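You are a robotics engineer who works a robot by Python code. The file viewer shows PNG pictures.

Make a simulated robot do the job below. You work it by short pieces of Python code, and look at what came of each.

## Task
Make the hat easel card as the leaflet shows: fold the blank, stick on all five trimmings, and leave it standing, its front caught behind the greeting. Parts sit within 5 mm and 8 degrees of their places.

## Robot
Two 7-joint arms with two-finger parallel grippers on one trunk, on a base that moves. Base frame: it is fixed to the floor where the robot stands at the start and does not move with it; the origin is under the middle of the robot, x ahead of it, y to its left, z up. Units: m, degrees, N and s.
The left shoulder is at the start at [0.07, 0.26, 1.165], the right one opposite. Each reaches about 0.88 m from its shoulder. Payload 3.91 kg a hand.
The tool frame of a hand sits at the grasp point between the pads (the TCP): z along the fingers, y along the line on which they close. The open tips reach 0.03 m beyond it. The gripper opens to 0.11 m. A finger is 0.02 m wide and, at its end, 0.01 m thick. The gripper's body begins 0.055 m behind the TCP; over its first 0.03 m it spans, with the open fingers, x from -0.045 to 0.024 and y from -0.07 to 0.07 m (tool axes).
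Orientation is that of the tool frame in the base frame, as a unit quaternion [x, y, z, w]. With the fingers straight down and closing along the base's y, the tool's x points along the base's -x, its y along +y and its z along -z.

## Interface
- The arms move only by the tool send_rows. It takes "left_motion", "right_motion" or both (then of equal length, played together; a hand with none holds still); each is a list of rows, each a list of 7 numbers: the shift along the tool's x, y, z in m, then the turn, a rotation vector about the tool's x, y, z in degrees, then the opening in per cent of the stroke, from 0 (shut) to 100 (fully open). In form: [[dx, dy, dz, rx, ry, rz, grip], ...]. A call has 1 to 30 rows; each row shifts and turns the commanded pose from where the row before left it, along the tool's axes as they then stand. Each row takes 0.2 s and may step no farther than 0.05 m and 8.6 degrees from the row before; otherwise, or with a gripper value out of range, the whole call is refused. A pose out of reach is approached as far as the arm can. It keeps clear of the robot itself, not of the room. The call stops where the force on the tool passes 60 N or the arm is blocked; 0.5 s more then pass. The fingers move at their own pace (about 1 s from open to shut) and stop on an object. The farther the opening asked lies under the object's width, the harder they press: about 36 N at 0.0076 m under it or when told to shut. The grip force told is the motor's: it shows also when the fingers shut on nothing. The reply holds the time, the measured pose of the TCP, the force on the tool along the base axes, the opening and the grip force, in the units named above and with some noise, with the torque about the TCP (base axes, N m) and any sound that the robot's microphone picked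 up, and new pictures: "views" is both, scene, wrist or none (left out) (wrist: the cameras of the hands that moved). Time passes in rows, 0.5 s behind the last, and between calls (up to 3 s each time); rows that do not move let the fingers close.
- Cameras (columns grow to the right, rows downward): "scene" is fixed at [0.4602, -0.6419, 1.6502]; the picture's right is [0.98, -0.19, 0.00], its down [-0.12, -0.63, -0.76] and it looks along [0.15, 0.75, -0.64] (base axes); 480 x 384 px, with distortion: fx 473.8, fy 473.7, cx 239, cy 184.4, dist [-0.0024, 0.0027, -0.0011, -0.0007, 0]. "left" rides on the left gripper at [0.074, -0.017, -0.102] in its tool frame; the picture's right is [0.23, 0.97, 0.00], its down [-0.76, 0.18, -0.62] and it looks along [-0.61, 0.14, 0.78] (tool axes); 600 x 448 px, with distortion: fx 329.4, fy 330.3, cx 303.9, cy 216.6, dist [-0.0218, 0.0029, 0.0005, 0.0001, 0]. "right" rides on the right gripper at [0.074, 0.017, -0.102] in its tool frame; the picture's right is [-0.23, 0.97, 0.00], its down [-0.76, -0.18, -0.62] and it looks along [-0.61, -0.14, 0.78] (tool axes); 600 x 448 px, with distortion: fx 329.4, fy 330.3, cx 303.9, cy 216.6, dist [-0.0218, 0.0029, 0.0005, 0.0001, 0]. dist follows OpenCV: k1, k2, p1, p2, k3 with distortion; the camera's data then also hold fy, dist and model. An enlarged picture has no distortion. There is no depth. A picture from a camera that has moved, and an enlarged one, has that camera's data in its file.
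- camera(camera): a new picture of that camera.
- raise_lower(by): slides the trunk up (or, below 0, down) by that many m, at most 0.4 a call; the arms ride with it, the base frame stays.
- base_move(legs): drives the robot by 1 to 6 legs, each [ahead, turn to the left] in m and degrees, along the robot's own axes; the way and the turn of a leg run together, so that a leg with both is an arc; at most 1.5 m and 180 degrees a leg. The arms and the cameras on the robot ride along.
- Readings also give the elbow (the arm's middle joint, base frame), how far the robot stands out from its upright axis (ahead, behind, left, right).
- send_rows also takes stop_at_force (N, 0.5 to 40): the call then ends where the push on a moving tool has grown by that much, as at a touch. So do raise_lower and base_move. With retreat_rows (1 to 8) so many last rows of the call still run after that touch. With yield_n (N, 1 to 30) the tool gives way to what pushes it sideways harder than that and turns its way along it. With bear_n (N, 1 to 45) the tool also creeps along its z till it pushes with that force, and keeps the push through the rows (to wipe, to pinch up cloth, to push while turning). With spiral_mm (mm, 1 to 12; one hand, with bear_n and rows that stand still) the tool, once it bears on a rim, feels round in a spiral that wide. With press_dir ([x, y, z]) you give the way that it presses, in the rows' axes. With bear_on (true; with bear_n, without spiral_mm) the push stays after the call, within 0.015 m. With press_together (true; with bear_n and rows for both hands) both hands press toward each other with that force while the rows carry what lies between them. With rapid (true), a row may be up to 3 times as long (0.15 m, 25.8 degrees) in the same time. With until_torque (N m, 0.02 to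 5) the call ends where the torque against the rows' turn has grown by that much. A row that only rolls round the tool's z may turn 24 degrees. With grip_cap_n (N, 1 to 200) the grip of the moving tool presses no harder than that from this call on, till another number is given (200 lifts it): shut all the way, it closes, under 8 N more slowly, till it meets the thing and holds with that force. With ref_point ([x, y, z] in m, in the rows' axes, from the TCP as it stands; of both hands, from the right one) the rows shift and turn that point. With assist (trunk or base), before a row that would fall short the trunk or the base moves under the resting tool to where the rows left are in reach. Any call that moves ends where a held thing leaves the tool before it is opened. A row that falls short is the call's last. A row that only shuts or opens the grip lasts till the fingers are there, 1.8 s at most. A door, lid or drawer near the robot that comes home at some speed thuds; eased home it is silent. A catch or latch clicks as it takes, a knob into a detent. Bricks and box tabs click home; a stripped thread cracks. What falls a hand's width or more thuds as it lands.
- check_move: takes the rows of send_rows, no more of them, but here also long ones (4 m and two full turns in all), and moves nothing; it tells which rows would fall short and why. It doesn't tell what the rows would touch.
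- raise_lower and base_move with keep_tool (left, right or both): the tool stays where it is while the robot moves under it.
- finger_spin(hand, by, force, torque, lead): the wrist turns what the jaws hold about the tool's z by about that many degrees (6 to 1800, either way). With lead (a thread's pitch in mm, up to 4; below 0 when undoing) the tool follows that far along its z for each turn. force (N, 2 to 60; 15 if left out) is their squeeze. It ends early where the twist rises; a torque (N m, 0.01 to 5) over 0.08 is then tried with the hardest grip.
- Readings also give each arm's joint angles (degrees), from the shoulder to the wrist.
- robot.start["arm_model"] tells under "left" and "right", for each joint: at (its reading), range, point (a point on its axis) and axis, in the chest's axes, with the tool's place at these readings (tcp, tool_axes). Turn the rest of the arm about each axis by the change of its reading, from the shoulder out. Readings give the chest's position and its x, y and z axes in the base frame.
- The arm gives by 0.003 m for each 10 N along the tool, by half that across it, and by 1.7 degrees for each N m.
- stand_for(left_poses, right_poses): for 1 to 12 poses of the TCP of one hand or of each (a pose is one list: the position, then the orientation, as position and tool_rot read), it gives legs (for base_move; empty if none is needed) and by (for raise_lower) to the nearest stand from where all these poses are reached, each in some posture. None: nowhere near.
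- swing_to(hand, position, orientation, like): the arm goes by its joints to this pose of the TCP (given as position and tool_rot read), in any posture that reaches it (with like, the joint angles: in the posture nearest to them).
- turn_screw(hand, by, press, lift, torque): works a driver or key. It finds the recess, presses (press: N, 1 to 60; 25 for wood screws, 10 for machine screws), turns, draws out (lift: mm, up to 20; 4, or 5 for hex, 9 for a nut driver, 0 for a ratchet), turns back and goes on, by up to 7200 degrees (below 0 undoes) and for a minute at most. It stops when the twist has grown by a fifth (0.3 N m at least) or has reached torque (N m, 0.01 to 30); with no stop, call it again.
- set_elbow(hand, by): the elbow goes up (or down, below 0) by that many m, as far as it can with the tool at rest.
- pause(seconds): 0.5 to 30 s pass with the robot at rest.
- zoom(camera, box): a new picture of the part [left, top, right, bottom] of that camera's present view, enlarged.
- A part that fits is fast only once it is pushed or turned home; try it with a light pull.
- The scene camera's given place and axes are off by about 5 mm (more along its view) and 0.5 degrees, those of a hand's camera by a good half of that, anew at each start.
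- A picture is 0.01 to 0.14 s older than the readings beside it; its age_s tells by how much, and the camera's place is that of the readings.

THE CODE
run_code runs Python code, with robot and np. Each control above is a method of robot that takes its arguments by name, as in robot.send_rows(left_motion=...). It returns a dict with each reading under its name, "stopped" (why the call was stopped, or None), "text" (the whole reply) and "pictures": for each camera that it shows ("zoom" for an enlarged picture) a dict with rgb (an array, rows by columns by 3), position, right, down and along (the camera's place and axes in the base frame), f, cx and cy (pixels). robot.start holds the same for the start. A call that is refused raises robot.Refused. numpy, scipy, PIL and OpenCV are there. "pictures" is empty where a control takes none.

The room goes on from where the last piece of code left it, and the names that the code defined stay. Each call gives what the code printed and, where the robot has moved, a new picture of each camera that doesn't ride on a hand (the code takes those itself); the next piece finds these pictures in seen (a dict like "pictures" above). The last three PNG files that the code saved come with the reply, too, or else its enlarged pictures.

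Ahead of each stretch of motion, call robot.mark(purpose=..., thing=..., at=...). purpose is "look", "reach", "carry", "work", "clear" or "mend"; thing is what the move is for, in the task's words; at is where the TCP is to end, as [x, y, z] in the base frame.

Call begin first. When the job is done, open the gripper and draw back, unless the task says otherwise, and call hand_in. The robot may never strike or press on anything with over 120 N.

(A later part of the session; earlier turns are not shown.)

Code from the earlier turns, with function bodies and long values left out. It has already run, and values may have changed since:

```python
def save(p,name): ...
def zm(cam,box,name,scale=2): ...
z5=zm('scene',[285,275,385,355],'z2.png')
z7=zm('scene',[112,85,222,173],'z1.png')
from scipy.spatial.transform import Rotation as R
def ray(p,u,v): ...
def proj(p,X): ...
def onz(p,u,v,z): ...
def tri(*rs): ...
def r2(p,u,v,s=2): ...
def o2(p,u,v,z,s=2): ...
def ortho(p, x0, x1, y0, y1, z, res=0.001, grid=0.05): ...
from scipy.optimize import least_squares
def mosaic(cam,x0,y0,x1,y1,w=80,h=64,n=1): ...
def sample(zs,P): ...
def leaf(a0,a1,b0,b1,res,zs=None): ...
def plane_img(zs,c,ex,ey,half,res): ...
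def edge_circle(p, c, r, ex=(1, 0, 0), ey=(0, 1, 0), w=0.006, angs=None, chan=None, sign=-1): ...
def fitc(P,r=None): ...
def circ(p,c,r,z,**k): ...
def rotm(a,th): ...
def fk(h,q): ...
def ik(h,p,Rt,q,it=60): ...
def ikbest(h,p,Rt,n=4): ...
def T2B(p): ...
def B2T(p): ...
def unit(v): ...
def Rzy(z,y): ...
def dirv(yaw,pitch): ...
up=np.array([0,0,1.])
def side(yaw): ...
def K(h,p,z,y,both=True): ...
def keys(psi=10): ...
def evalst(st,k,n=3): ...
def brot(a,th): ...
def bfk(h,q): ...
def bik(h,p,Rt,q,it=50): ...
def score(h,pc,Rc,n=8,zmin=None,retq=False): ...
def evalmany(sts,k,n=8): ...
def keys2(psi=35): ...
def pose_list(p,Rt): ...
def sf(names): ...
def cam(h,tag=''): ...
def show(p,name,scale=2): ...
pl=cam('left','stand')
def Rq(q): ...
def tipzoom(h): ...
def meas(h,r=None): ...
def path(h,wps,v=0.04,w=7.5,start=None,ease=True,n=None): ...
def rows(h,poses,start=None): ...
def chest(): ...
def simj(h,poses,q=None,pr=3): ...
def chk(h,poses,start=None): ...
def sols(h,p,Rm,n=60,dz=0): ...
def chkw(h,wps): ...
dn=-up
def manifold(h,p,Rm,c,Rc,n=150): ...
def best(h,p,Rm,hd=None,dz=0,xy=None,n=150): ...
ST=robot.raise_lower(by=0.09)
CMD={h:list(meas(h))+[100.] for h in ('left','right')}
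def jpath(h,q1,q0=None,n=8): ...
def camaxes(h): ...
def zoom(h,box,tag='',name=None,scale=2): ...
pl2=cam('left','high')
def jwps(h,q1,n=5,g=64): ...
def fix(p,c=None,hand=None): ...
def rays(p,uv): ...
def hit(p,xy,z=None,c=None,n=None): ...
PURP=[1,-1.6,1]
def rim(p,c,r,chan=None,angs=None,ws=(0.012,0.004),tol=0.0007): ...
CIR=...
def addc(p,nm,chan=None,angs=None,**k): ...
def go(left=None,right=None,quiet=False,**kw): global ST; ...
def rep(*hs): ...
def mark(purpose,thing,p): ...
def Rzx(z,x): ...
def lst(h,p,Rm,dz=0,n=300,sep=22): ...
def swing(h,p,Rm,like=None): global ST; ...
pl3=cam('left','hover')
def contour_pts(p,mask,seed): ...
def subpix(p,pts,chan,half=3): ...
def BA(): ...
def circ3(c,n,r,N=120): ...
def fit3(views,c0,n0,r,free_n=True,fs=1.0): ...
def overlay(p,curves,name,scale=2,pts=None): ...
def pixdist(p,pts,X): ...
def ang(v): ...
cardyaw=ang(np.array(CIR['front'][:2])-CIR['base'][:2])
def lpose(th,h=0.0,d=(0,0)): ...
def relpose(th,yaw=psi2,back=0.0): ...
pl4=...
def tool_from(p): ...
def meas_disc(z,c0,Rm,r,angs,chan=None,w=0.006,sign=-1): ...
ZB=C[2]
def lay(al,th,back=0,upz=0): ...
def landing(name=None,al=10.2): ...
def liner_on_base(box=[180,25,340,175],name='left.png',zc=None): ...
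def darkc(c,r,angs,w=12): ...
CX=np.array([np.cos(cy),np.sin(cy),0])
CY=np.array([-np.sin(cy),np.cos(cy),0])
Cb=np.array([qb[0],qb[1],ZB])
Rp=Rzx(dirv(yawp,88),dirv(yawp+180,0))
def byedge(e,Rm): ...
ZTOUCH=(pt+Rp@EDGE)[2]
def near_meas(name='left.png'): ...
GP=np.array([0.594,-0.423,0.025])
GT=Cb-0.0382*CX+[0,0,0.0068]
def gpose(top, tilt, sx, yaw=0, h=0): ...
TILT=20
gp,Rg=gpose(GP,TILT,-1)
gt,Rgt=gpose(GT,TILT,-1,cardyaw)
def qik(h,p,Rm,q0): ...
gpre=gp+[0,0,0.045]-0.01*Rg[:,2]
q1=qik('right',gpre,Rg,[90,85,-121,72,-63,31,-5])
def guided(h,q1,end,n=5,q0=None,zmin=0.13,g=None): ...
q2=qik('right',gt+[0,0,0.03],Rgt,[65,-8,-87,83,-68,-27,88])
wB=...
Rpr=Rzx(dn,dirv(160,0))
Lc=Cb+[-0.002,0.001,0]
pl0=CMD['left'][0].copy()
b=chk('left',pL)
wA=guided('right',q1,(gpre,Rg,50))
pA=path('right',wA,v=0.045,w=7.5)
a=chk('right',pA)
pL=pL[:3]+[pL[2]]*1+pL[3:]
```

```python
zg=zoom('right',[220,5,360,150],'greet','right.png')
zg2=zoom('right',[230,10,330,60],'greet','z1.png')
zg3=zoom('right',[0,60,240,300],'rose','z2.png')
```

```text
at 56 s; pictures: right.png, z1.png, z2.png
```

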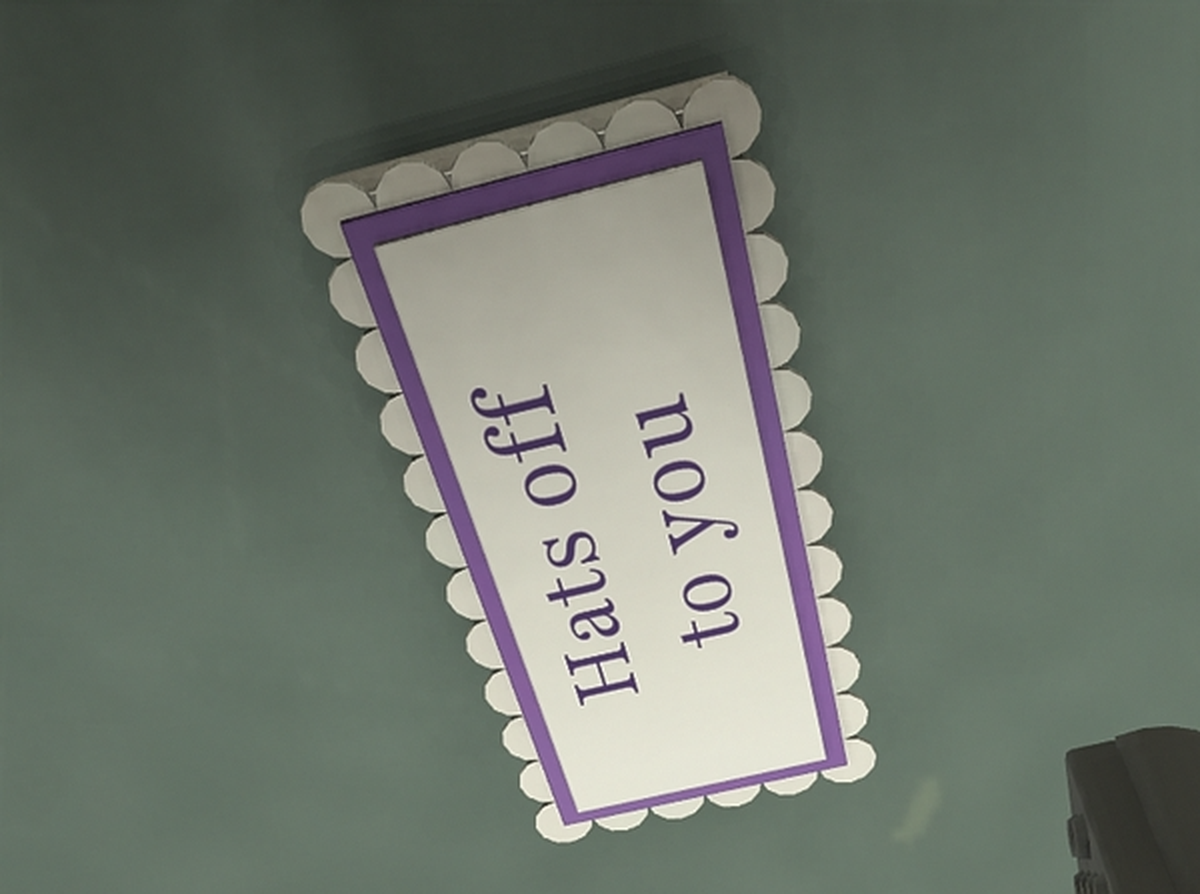

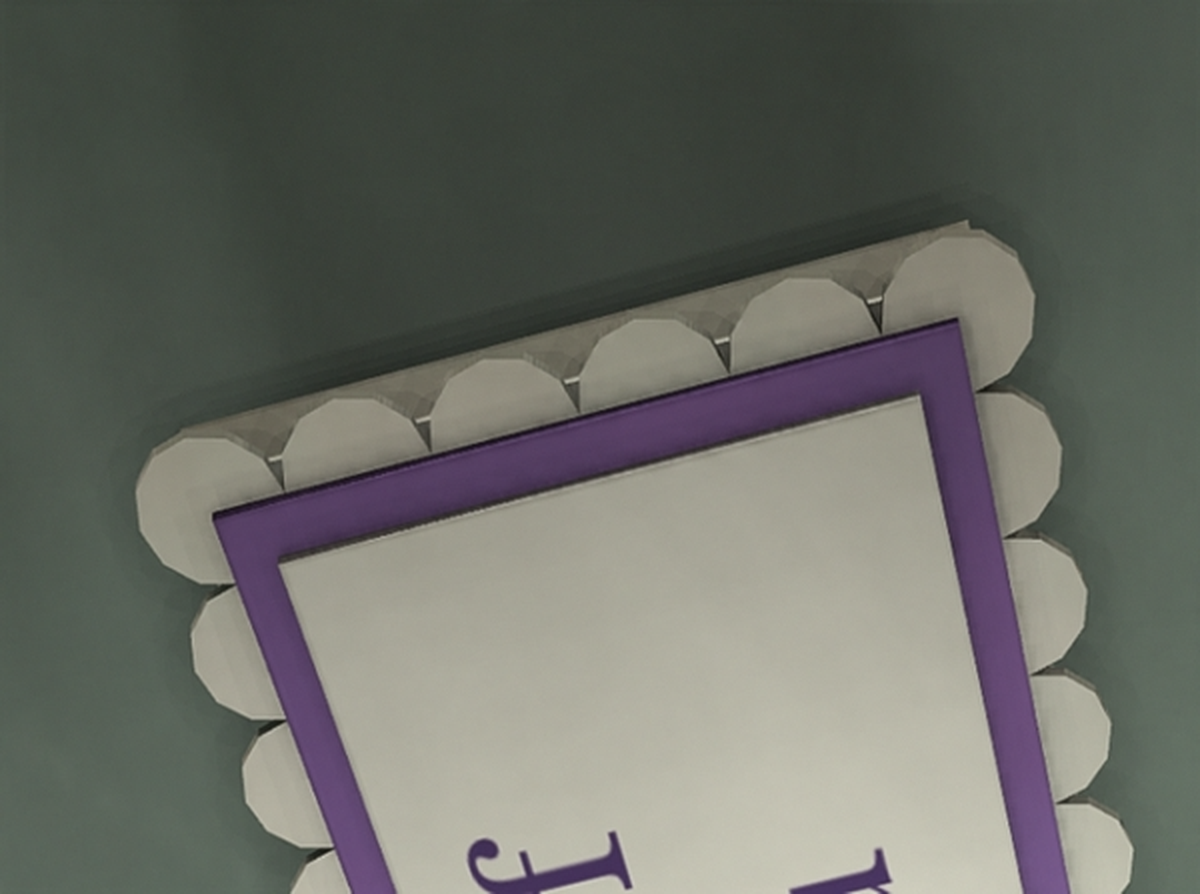

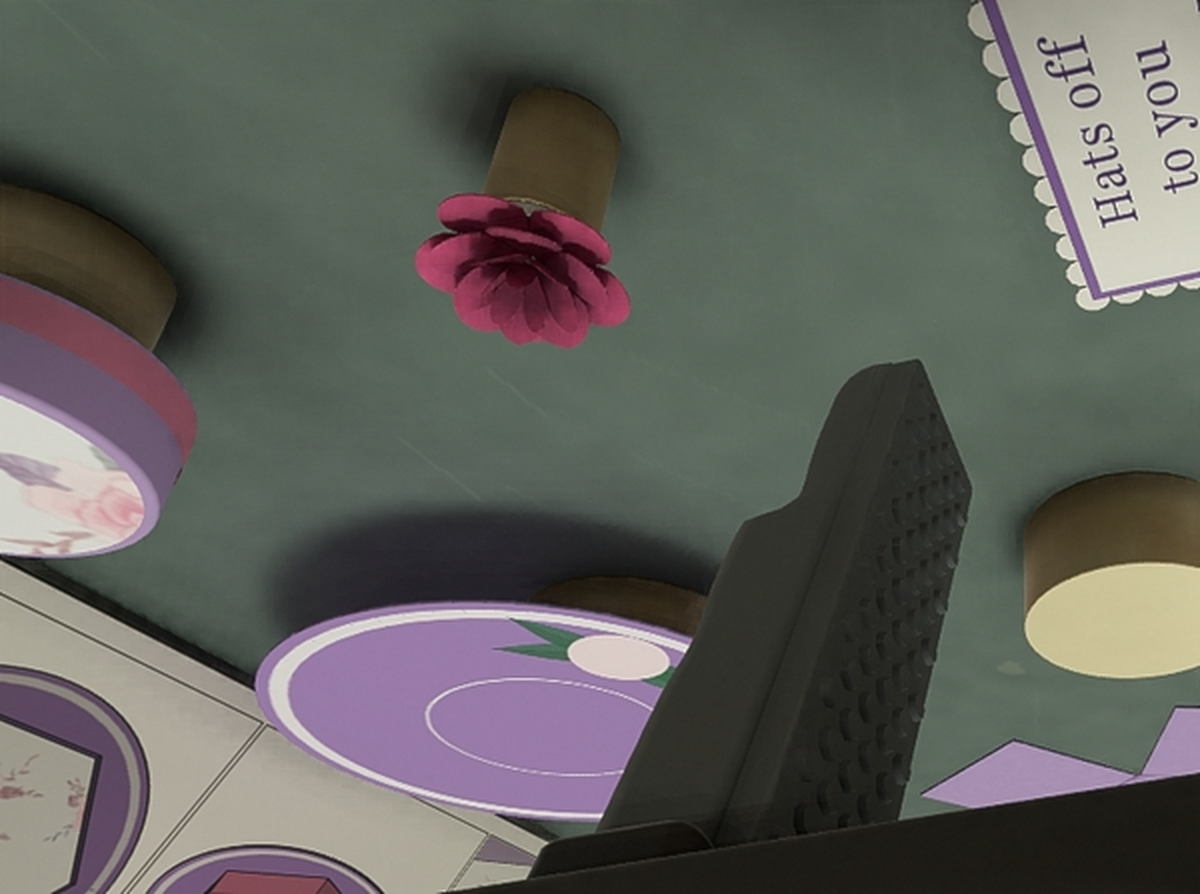

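```python
fg=fix(zg);f5=fix(z5)
Gs=[(262,309),(479,538),(368,615),(151,378)];Gr=[(565,825),(341,222),(722,123),(847,764)]
GG=np.array([tri(r2(f5,*a),r2(fg,*b))[0] for a,b in zip(Gs,Gr)]);print(GG,[tri(r2(f5,*a),r2(fg,*b))[1] for a,b in zip(Gs,Gr)])
for z in (0.024,0.0255,0.027):
    G=np.array([o2(fg,*uv,z) for uv in Gr]);print(z,G.mean(0),np.linalg.norm(G-np.roll(G,1,0),axis=1),ang(G[0]-G[1]+G[3]-G[2])-90)
f2=fix(zg2);G=np.array([o2(fg,*uv,0.0255) for uv in Gr]);nrm=unit(np.cross(G[2]-G[1],up))
print('bottom corner',hit(f2,rays(f2,[(968/2,221/2)]),c=G[2],n=nrm),hit(f2,rays(f2,[(958/2,321/2)]),c=G[2],n=nrm))
f3=fix(zg3)
print('brim post foot',fitc(np.array([o2(f3,u,v,-0.0087) for u,v in [(536,598),(550,586),(580,579),(620,577),(660,582),(700,594)]])))
print('liner post foot',fitc(np.array([o2(f3,u,v,-0.0087) for u,v in [(1026,525),(1040,500),(1080,479),(1140,472),(1195,480)]])),'top',fitc(np.array([o2(f3,u,v,0.019) for u,v in [(1025,622),(1060,580),(1140,563),(1195,567),(1130,678),(1060,665)]])))
print('rose foot',fitc(np.array([o2(f3,u,v,-0.0087) for u,v in [(511,105),(525,91),(550,87),(585,97),(612,120),(621,142)]])))
zb_=zoom('right',[50,195,200,300],'brimpost','z1.png')
```

```text
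[[ 0.6088 -0.3906  0.0257]
 [ 0.6085 -0.4559  0.0255]
 [ 0.5789 -0.4558  0.0254]
 [ 0.5793 -0.39    0.0251]] [[0.1, 0.1], [0.1, 0.1], [0.1, 0.1], [0.1, 0.1]]
0.024 [ 0.594 -0.422  0.024] [0.0298 0.0661 0.0298 0.066 ] -0.2707768341505812
0.0255 [ 0.5939 -0.4231  0.0255] [0.0295 0.0655 0.0295 0.0654] -0.2707768341505812
0.027 [ 0.5937 -0.4243  0.027 ] [0.0293 0.0648 0.0293 0.0647] -0.27077683415052434
bottom corner [[ 0.5779 -0.4557  0.0188]] [[ 0.5789 -0.4557  0.0255]]
brim post foot (array([ 0.7786, -0.2684,  0.0291]), np.float64(0.13213758877184123))
liner post foot (array([ 0.6302, -0.2701,  0.0284]), np.float64(0.2123980537584065)) top (array([ 0.6297, -0.2679,  0.03  ]), np.float64(0.20904966387513824))
rose foot (array([ 0.6936, -0.4228,  0.0089]), np.float64(0.01547400570241133))
at 56 s; pictures: z1.png
```

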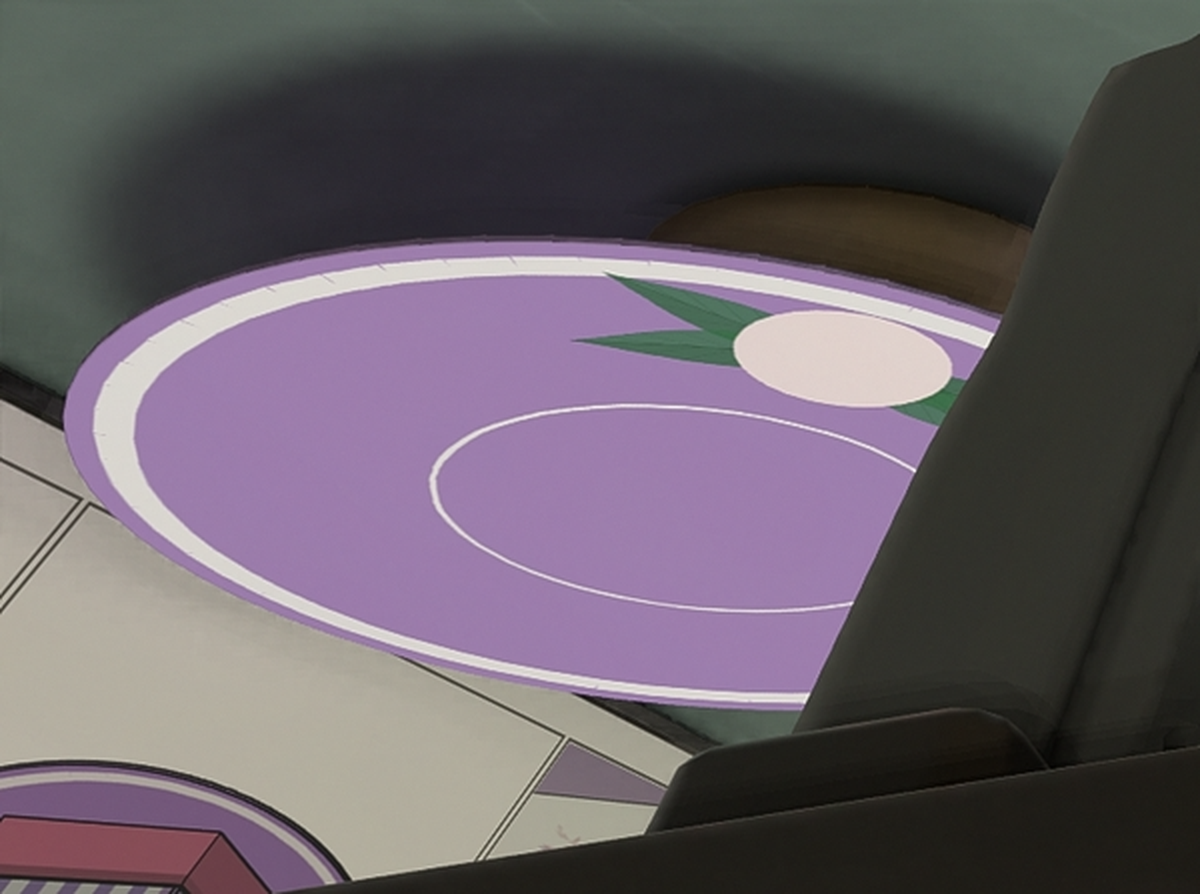

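```python
p0,R0=tool_from(zg);print('right offset',p0-CMD['right'][0])
GP=np.array([0.5939,-0.4231,0.0255])
gp,Rg=gpose(GP+[0,0.005,0],TILT,-1,-0.3)
pR=path('right',[(gp+[0,-0.002,0.012],Rg,45),(gp,Rg,42)],v=0.014)
Rv=Rzx(dirv(0,88),dirv(178.6,0));lw=np.array([0.77,0.41,0.10])
pL=path('left',[(CMD['left'][0]+[0.003,0,0.03],Rpr,0),(lw,Rv,0)],v=0.03);print(chk('left',pL),chk('right',pR))
mark('reach','greeting',gp)
go(left=pL,right=pR)
zg4=zoom('right',[200,40,400,240],'greet','right.png');p0,R0=tool_from(zg4);print('lowest corner',p0+R0@[0.01,0,0.03],p0-gp)
```

```text
right offset [-0.002   0.      0.0005]
every row is in reach every row is in reach
left p [0.7698 0.411  0.1014] err mm [-0.2  1.   1.4] deg [-0.2  0.  -0. ] F [-0.2 -0.1 -0.2] gap 0.0 grip 27.1 
   q [94.3, 14.4, -114.6, 77.4, -66.6, 7.6, 145.9] elbow [0.6  0.56 0.45]
right p [ 0.5931 -0.4296  0.0522] err mm [-0.7 -1.2 -0.1] deg [-0.  -0.2 -0.4] F [0.4 0.7 0.2] gap 0.0461 grip 0.1 
   q [43.4, 86.1, -68.0, 73.9, -67.1, 23.8, -5.0] elbow [ 0.39 -0.43  0.4 ]
["left joints allow a turn about the tool's z of: [330.0, -30.0]", "right joints allow a turn about the tool's z of: [180.0, -160.0]"]
lowest corner [ 0.5922 -0.4275  0.0218] [-0.0019 -0.      0.0011]
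at 58 s; pictures: scene, right.png
```

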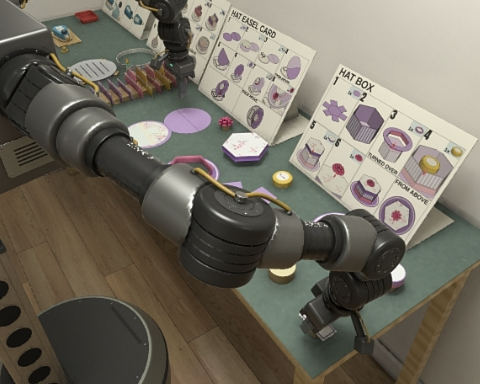

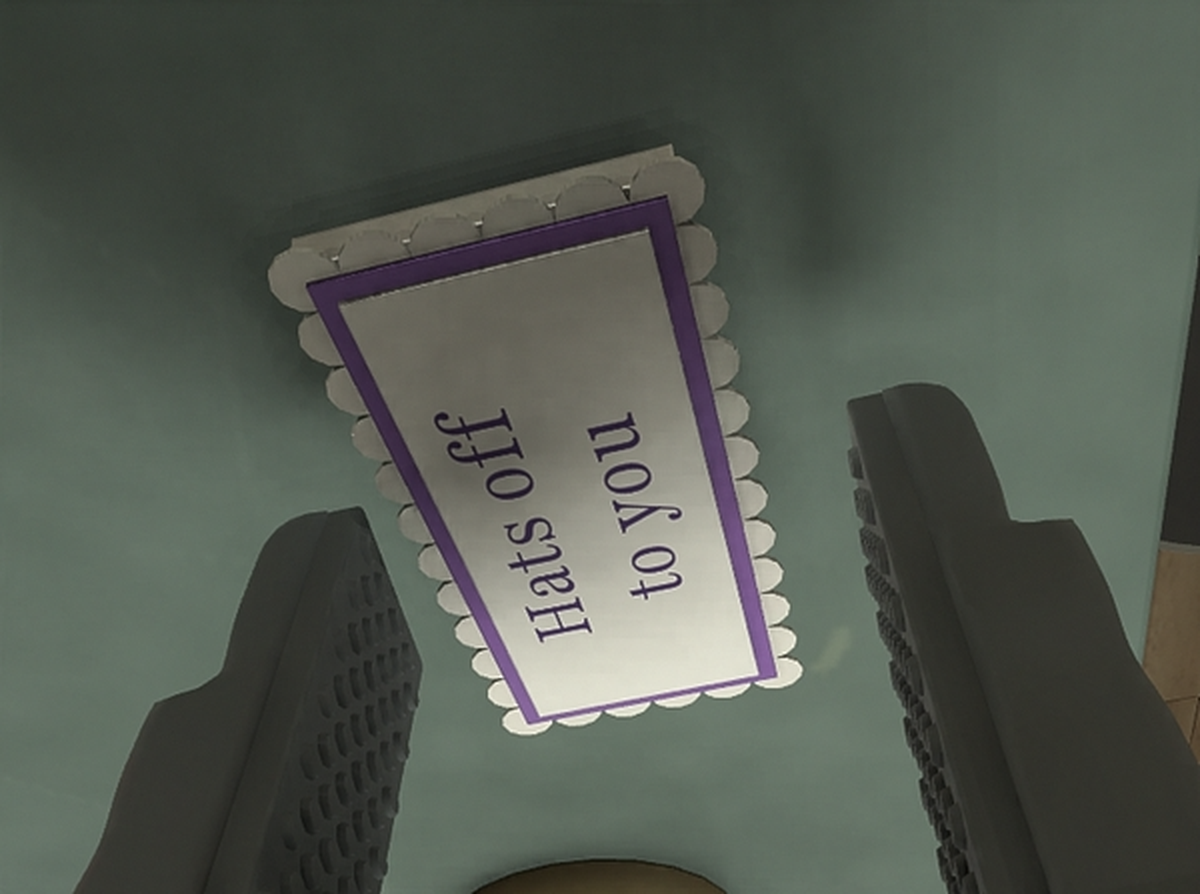

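```python
GL=np.array([[1,1,0],[1,-1,0],[-1,-1,0],[-1,1,0]])*[0.01475,0.03275,0]
def pnp(f,uvs,model,c0,R0=np.eye(3),free=(2,),s=2):
    uv=(np.array(uvs,float)+.5)/s-.5
    def un(x):
        rv=np.zeros(3);rv[list(free)]=x[3:];return x[:3],R.from_rotvec(rv).as_matrix()@R0
    def res(x):
        c,Rm=un(x);return (proj(f,c+model@Rm.T)-uv).ravel()
    r=least_squares(res,np.r_[c0,np.zeros(len(free))],x_scale=0.001);c,Rm=un(r.x);return c,Rm,np.degrees(r.x[3:]).round(2),round(float(np.abs(r.fun).max()),2)
cg,Rgg,a_,e_=pnp(fix(zg4),[(526,724),(306,284),(668,196),(776,678)],GL,GP);print(cg,a_,e_,'corner below top',cg[2]-(p0+R0@[0.01,0,0.03])[2])
dx=cg[0]-(p0+R0@[0,0,0.03])[0];dz=(cg[2]-0.005)-(p0+R0@[0.01,0,0.03])[2];print(dx,dz)
gp2=gp+[dx,0,np.clip(dz,-0.002,0.002)]
go(right=[(gp2,Rg,35),(gp2,Rg,20),(gp2,Rg,0),(gp2,Rg,0),(gp2,Rg,0)],grip_cap_n=20)
zg5=zoom('right',[200,40,400,240],'greet','right.png')
```

```text
[ 0.5949 -0.4238  0.0258] [-0.51] 0.45 corner below top 0.004041159955486033
0.00269095853638468 -0.0009588400445139679
right p [ 0.5939 -0.4284  0.0514] err mm [-2.7 -0.   0. ] deg [ 0.1 -0.2 -0.3] F [-1.2  0.2  0.3] gap 0.0333 grip 18.1 
   q [43.7, 85.5, -67.8, 73.1, -67.7, 23.7, -5.4] elbow [ 0.39 -0.43  0.4 ]
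["right joints allow a turn about the tool's z of: [180.0, -160.0]"]
at 60 s; pictures: scene, right.png
```

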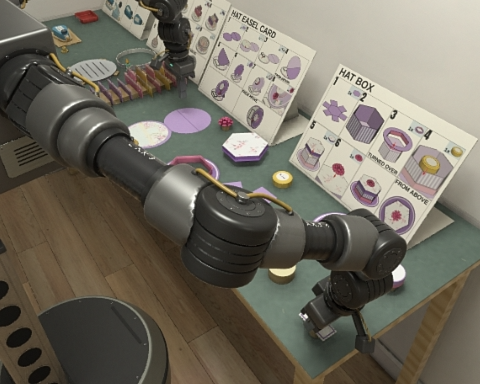

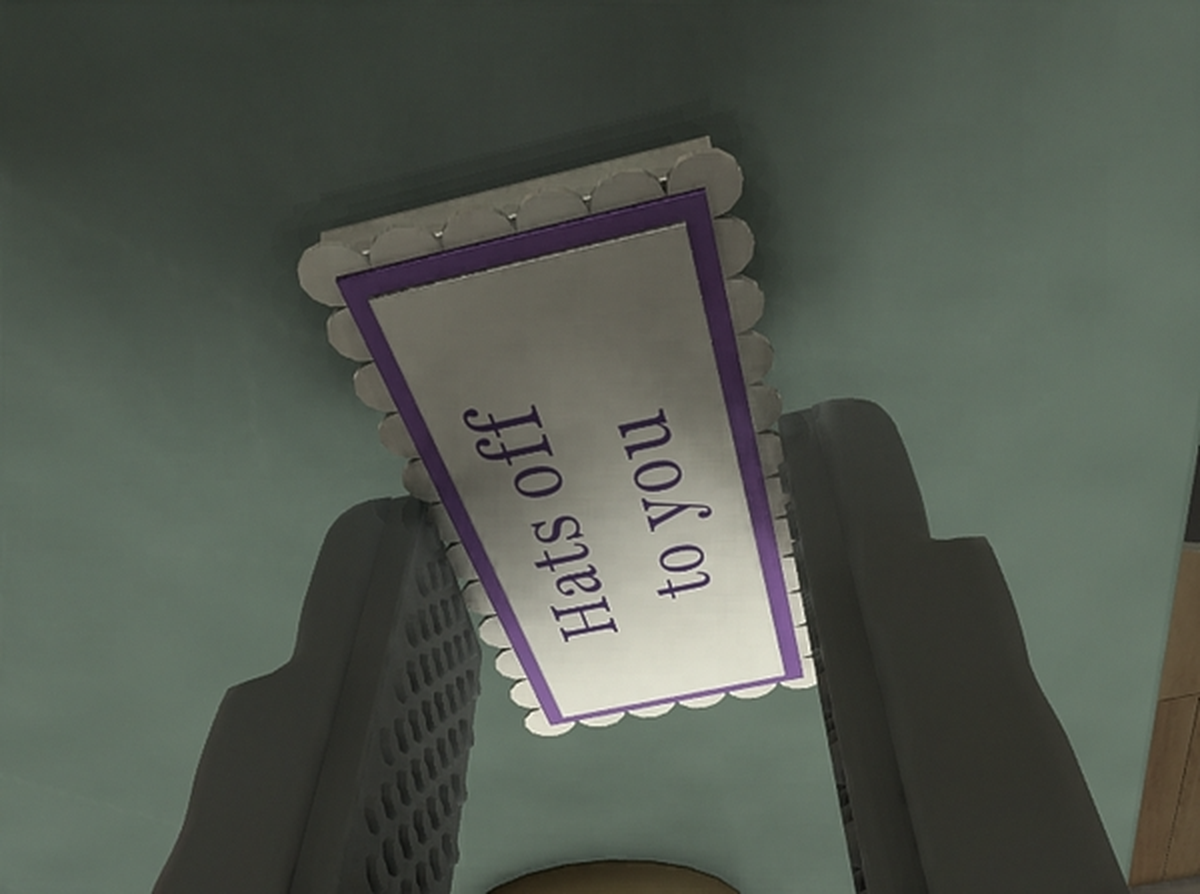

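```python
p0,R0=tool_from(zg5)
cg,Rgg,a_,e_=pnp(fix(zg5),[(552,725),(336,278),(706,189),(803,678)],GL,GP,free=(0,1,2));print(cg,a_,e_)
offR=p0-CMD['right'][0];Gin=R0.T@(cg-p0);print(Gin,offR)
ZS0=ZTOUCH+0.0003   # top of the blank
GT=np.r_[(Cb-0.0382*CX)[:2],ZB+0.0008+0.0067]
Rgt=R.from_euler('z',cardyaw-a_[2],degrees=True).as_matrix()@Rg
gt=GT-Rgt@Gin-np.array([-0.0017,0,0.0005])
w=[(gp2+[0.003,0.012,0.05],Rg,0),(np.array([0.63,-0.15,0.115]),Rg,0),(np.array([0.63,0.17,0.115]),Rgt,0),(gt+[0,-0.025,0.055],Rgt,0),(gt+[0,0,0.008],Rgt,0)]
pR=path('right',w,v=0.042);a=chk('right',pR);print(len(pR),a)
if a.startswith('every'):
    mark('carry','greeting',gt)
    go(right=pR)
    show(cam('right','greetplace'),'right.png');zg6=zoom('right',[200,40,400,240],'greet','z1.png')
```

```text
[ 0.5934 -0.4246  0.0248] [-0.14  0.22 -0.28] 0.36
[0.0056 0.0003 0.0257] [-0.0029  0.0001 -0.0005]
25 every row is in reach
right p [0.593  0.3994 0.0353] err mm [-0.6  1.8  2.2] deg [ 0.2 -0.2 -0.1] F [ 0.1 -0.   0.3] gap 0.0333 grip 17.7 
   q [73.3, -10.9, -97.7, 81.9, -62.3, -18.8, 94.9] elbow [0.63 0.08 0.32]
["right joints allow a turn about the tool's z of: [90.0, -290.0]"]
at 65 s; pictures: scene, right.png, z1.png
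```

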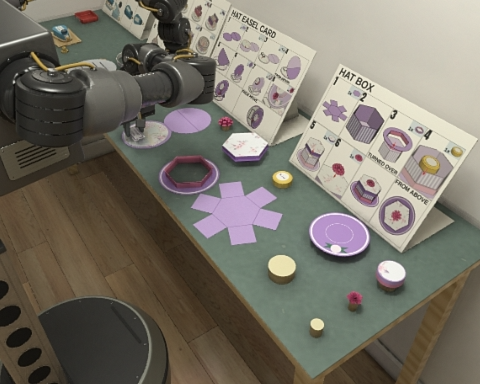

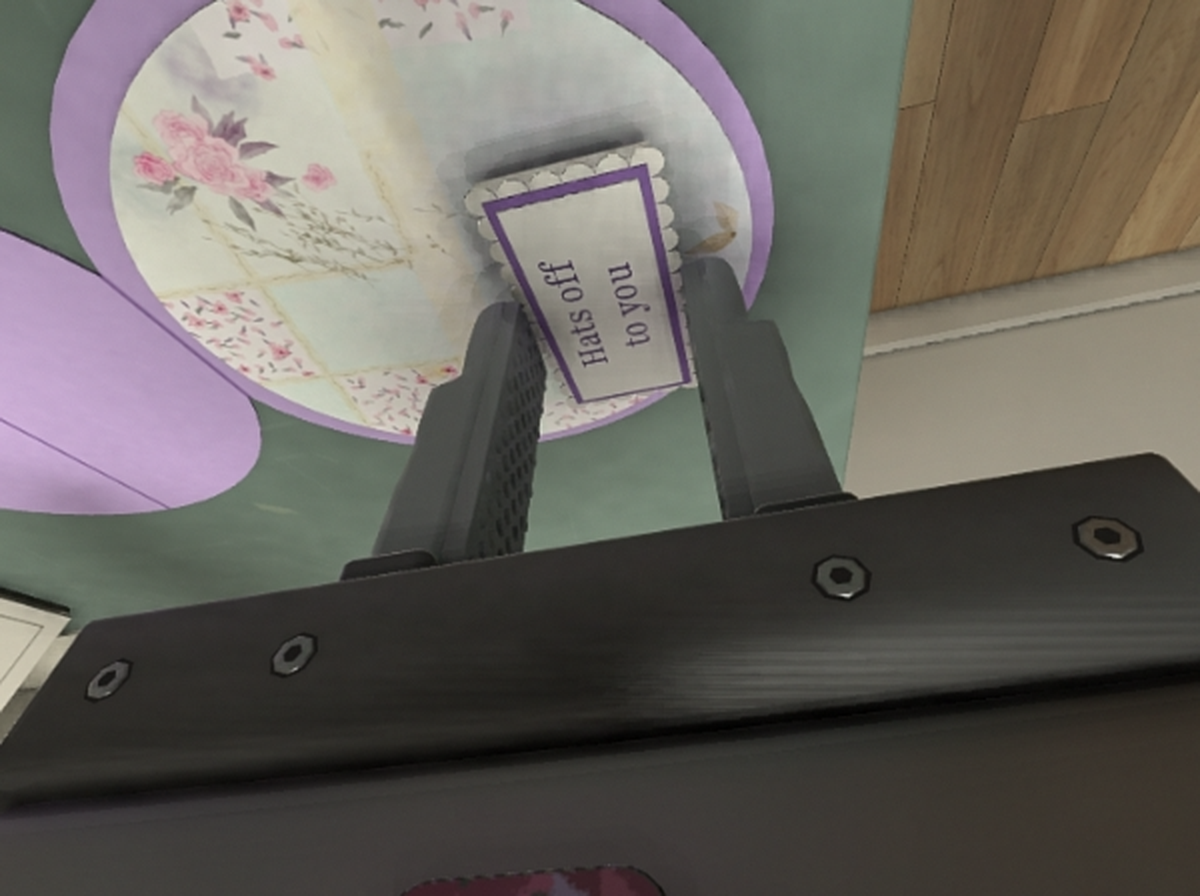

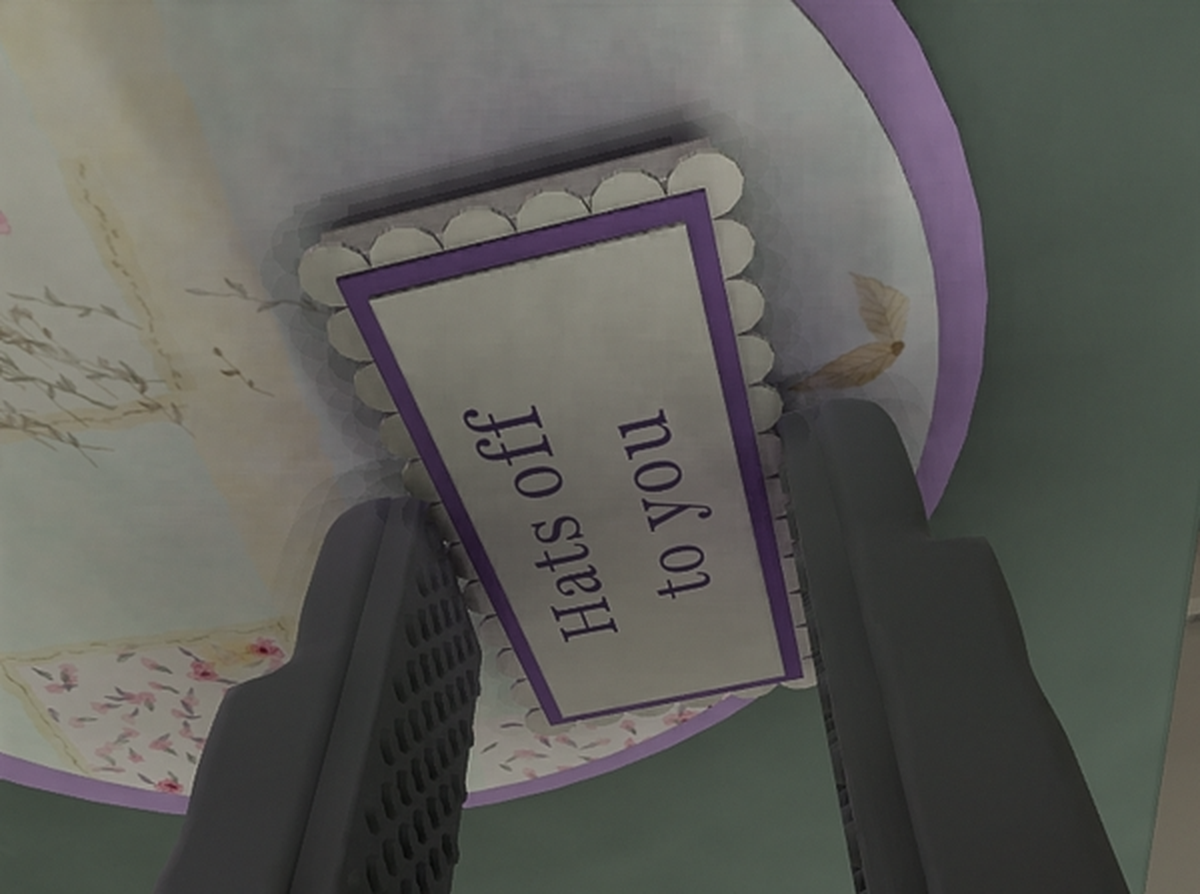

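```python
zw=zoom('right',[0,0,400,300],'greetplace');fw=fix(zw)
RB=0.0756
def disc_level(z,c,r,chan,angs,ws=(0.005,0.002)):
    u,q,e=rim(z,c,r,chan,angs,ws=ws);c3,_,e3=fit3([(fix(z),u)],[q[0],q[1],c[2]],up,r,False,0.5);return c3,e3,u
cb,e,ub=disc_level(zw,Cb,RB,PURP,np.r_[-60:-22:2,25:95:2,180:240:2]);print('base',cb,e,len(ub))
cl,e,ul=disc_level(zw,Cb+[-0.002,0.001,0.0008],0.0687,[-0.3,1.2,-0.3],np.r_[-60:95:2,180:240:2]);print('liner',cl,e,(cl-cb)*1000)
cg,Rgg,a_,e_=pnp(fix(zg6),[(552,725),(336,278),(706,189),(803,678)],GL,GT,free=(0,1,2));print('greeting',cg,a_,e_)
n1,n2=o2(fw,151,414,cb[2]),o2(fw,375,598,cb[2]);print('notches',n1,n2,ang(n2-n1)-90)
err=cg-(cb-0.0382*CX);print('error mm',err*1000)
overlay(fw,[circ3(cb,up,RB),circ3(cl,up,0.0687)],'right.png')
```

```text
base [ 0.6297  0.4013 -0.0084] [0.2  0.89] 58
liner [ 0.6277  0.4026 -0.0075] [0.17 1.11] [-1.9734  1.3283  0.8964]
greeting [0.593  0.4025 0.009 ] [ 0.1  -0.07 -1.2 ] 0.36
notches [ 0.7023  0.3745 -0.0084] [ 0.7048  0.4251 -0.0084] -2.8653544973593625
error mm [ 1.5392  0.2966 17.4678]
at 65 s; pictures: right.png
```

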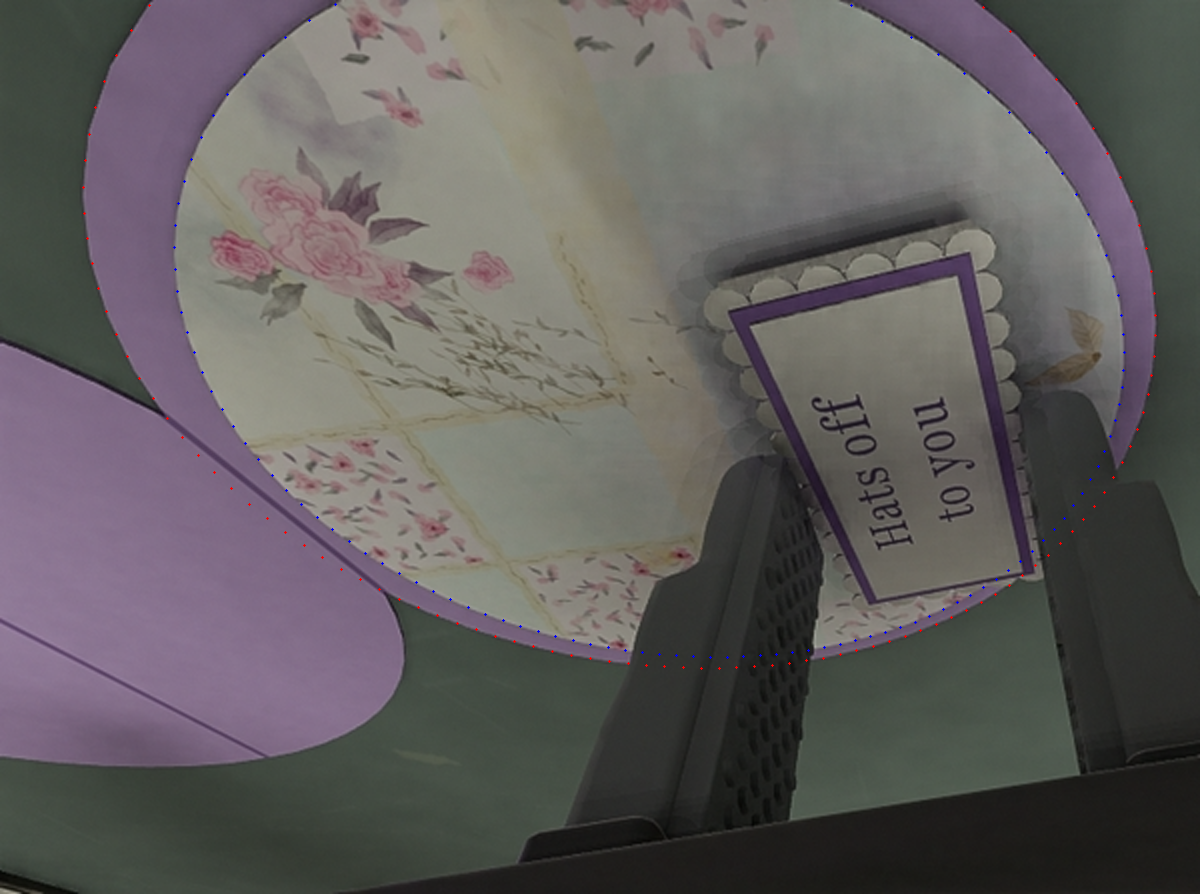

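```python
ph=CMD['right'][0].copy();sh=np.array([-0.0015,-0.0003,0])
seq=[(ph+sh*min(1,(i+1)/2)-[0,0,z],Rgt,0) for i,z in enumerate((0.003,0.006,0.0085,0.0102,0.0114,0.0124,0.0124,0.0124,0.0124,0.0124))]
mark('work','greeting (press on)',seq[-1][0])
go(right=seq)
zw2=zoom('right',[0,0,400,300],'greetplace','right.png')
```

```text
right p [0.5934 0.3979 0.0242] err mm [1.3 0.6 3.5] deg [ 0.3 -0.4 -0.2] F [-0.4 -0.2  5.5] gap 0.0333 grip 17.9 
   q [72.2, -10.8, -98.4, 81.0, -61.2, -19.3, 93.7] elbow [0.63 0.07 0.31]
["right joints allow a turn about the tool's z of: [90.0, -290.0]"]
at 67 s; pictures: scene, right.png
```

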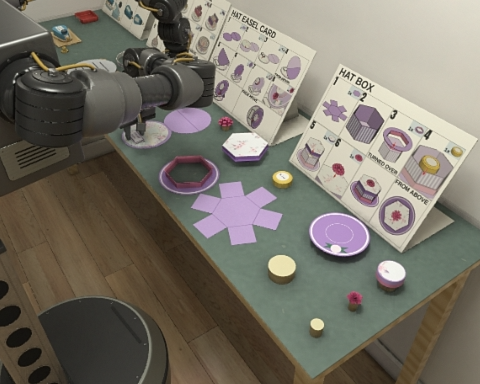

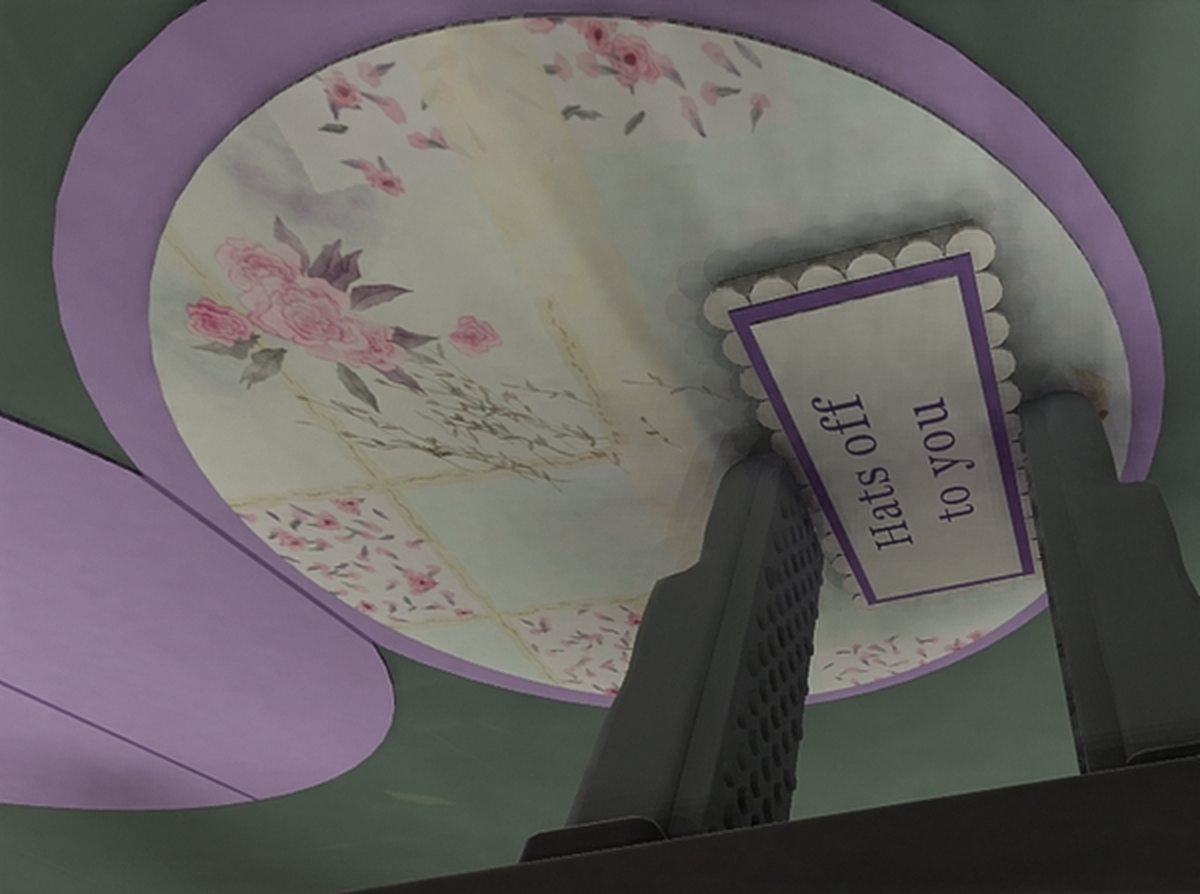

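```python
pd_=CMD['right'][0].copy();PDOWN=pd_+[0,0,0.0022]
mark('work','blank (lift by the greeting)',pd_+[0,0,0.012])
go(right=[(pd_+[0,0,z],Rgt,0) for z in (0.002,0.005,0.009,0.012)])
zw3=zoom('right',[0,0,400,300],'pull','right.png');show(cam('left','pull'),'left.png');zoom('scene',[115,90,225,178],'pull','z1.png');
```

```text
right p [0.5919 0.3956 0.0341] err mm [-0.2 -1.7  1.4] deg [ 0.2 -0.2 -0.1] F [-0.6 -0.1  0.6] gap 0.0333 grip 17.8 
   q [73.0, -10.7, -97.5, 82.2, -62.4, -19.1, 94.8] elbow [0.63 0.07 0.32]
["right joints allow a turn about the tool's z of: [90.0, -290.0]"]
at 68 s; pictures: scene, right.png, left.png, z1.png
```

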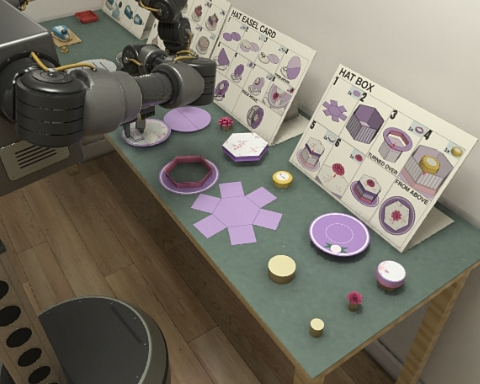

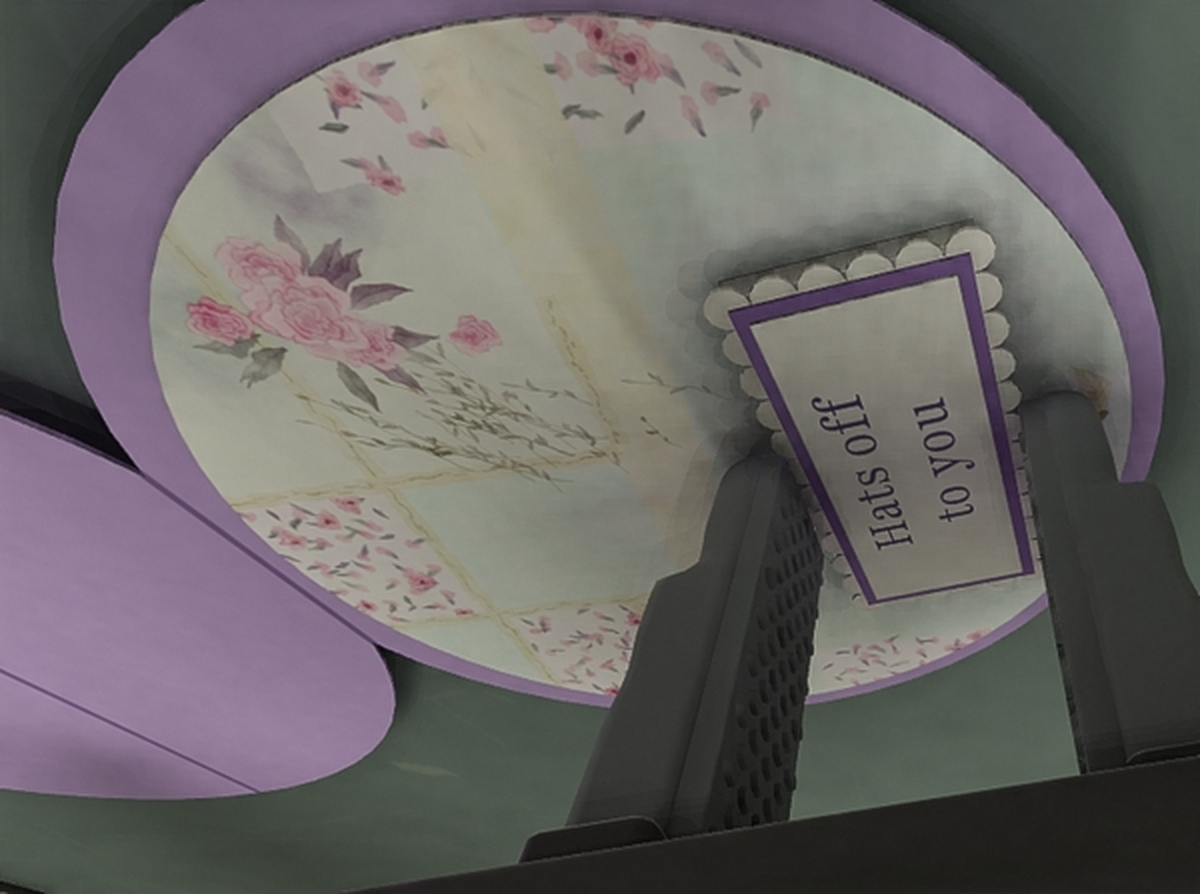

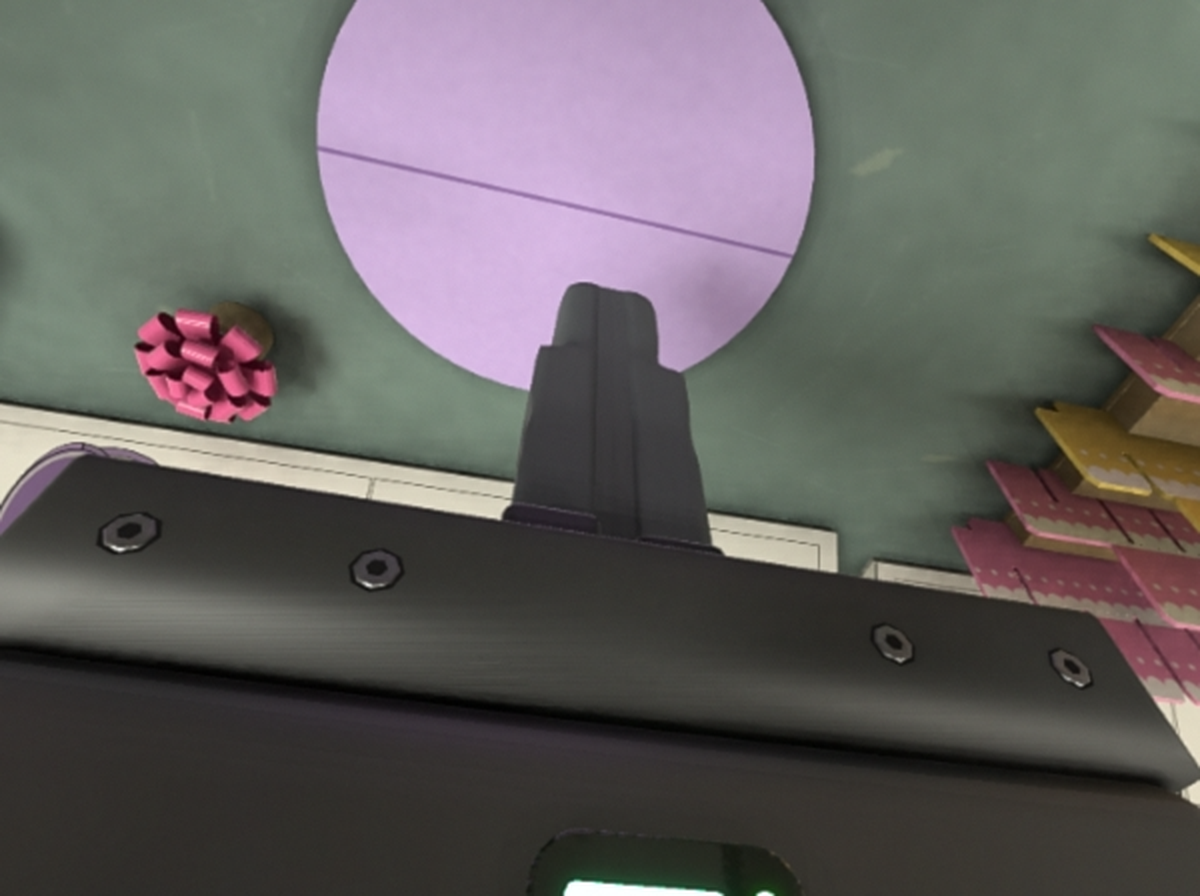

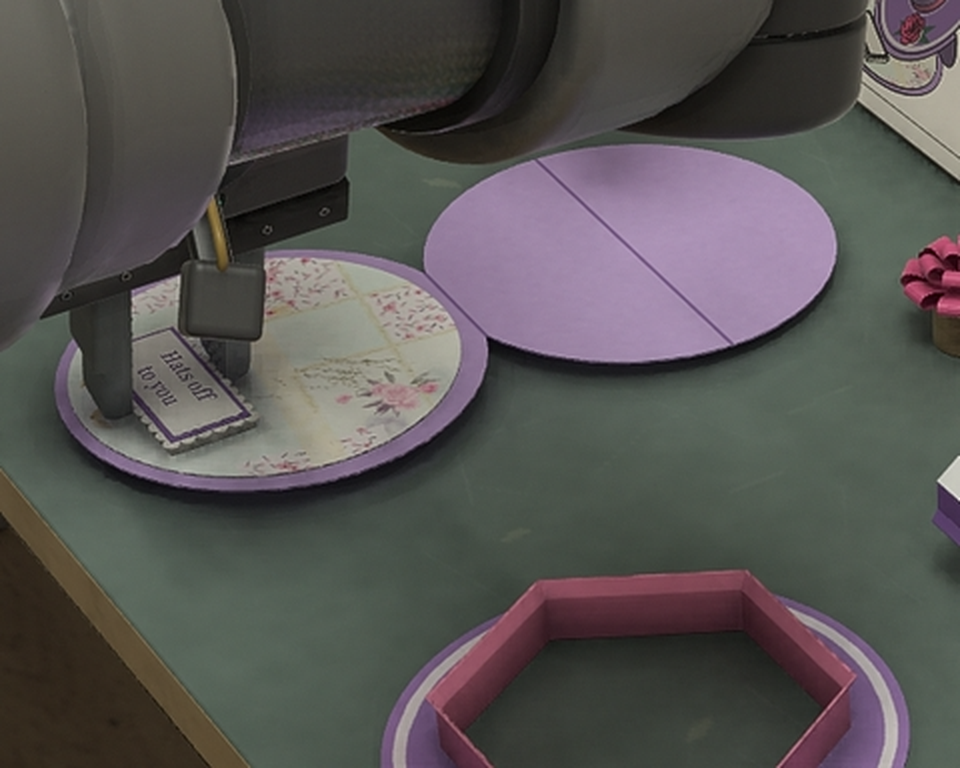

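```python
fw=fix(zw3)
cb,e,ub=disc_level(zw3,Cb+[0,0,0.009],RB,PURP,np.r_[-90:-22:2,25:90:2,180:250:2]);print('base',cb,e)
cg,Rgg,a_,e_=pnp(fw,[(869,605),(728,311),(970,253),(1034,572)],GL,GT,free=(0,1,2));print('greeting',cg,a_,e_,'rel mm',np.array([(cg-cb)@CX,(cg-cb)@CY,(cg-cb)[2]])*1000)
p0,R0=tool_from(zw3);CinR=R0.T@(cb-p0);print('base in right tool',CinR)
zf_=zoom('left',[150,0,420,200],'sag');ff=fix(zf_)
P,u=edge_circle(ff,np.array(CIR['front'][:3])+[0,0,0.004],RB,w=0.006,angs=np.r_[-130:-15:3,25:130:3],chan=PURP)
c_,n_,e_=fit3([(ff,u)],np.array(CIR['front'][:3])+[0,0,0.004],up,RB);print('front',c_,np.degrees(np.arctan2(n_[0],n_[2])),e_)
a_,b_=fix(pl),fix(pl2);h3=fix(pl3);h4=fix(pl4)
for nm,u1,u2,u4 in (('purple1 right',(404,66),(438,37),None),('pink1 right',(352,290),(378,238),(884,133)),('yellow1 top',(366,385),(403,315),(972,183)),('pink top',(374,430),(404,357),(1022,232))):
    rs=[r2(a_,*u1),r2(b_,*u2)]+([r2(h4,*u4)] if u4 else []);print(nm,tri(*rs))
S0=fix(robot.start['pictures']['scene'])
print('rack right ends',[o2(fix(z7),u,v,-0.0087) for u,v in ((8,176),(88,150),(177,140),(268,113),(355,110),(427,81),(505,47),(578,34))])
zrk=zoom('scene',[80,50,190,138],'rack','z1.png')
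```

```text
base [0.6306 0.4001 0.001 ] [0.11 0.59]
greeting [0.5932 0.4003 0.0078] [-0.03 -0.32 -1.35] 0.3 rel mm [-37.3591  -0.6573   6.7872]
base in right tool [ 0.0072 -0.0371  0.033 ]
front [ 0.7739  0.3964 -0.001 ] 1.3480495422713161 [ 0.12 10.3 ]
purple1 right (array([0.5783, 0.6041, 0.0159]), [1.0, 1.0])
pink1 right (array([0.715 , 0.5893, 0.0114]), [4.1, 6.9, 7.4])
yellow1 top (array([0.7569, 0.6154, 0.0376]), [7.4, 5.4, 12.7])
pink top (array([0.7891, 0.6252, 0.0451]), [4.9, 4.6, 9.2])
rack right ends [array([ 0.6132,  0.6237, -0.0087]), array([ 0.6468,  0.6242, -0.0087]), array([ 0.6787,  0.6112, -0.0087]), array([ 0.7172,  0.6098, -0.0087]), array([ 0.7466,  0.5921, -0.0087]), array([ 0.7808,  0.5963, -0.0087]), array([ 0.8196,  0.6028, -0.0087]), array([ 0.8492,  0.5952, -0.0087])]
at 68 s; pictures: z1.png
```

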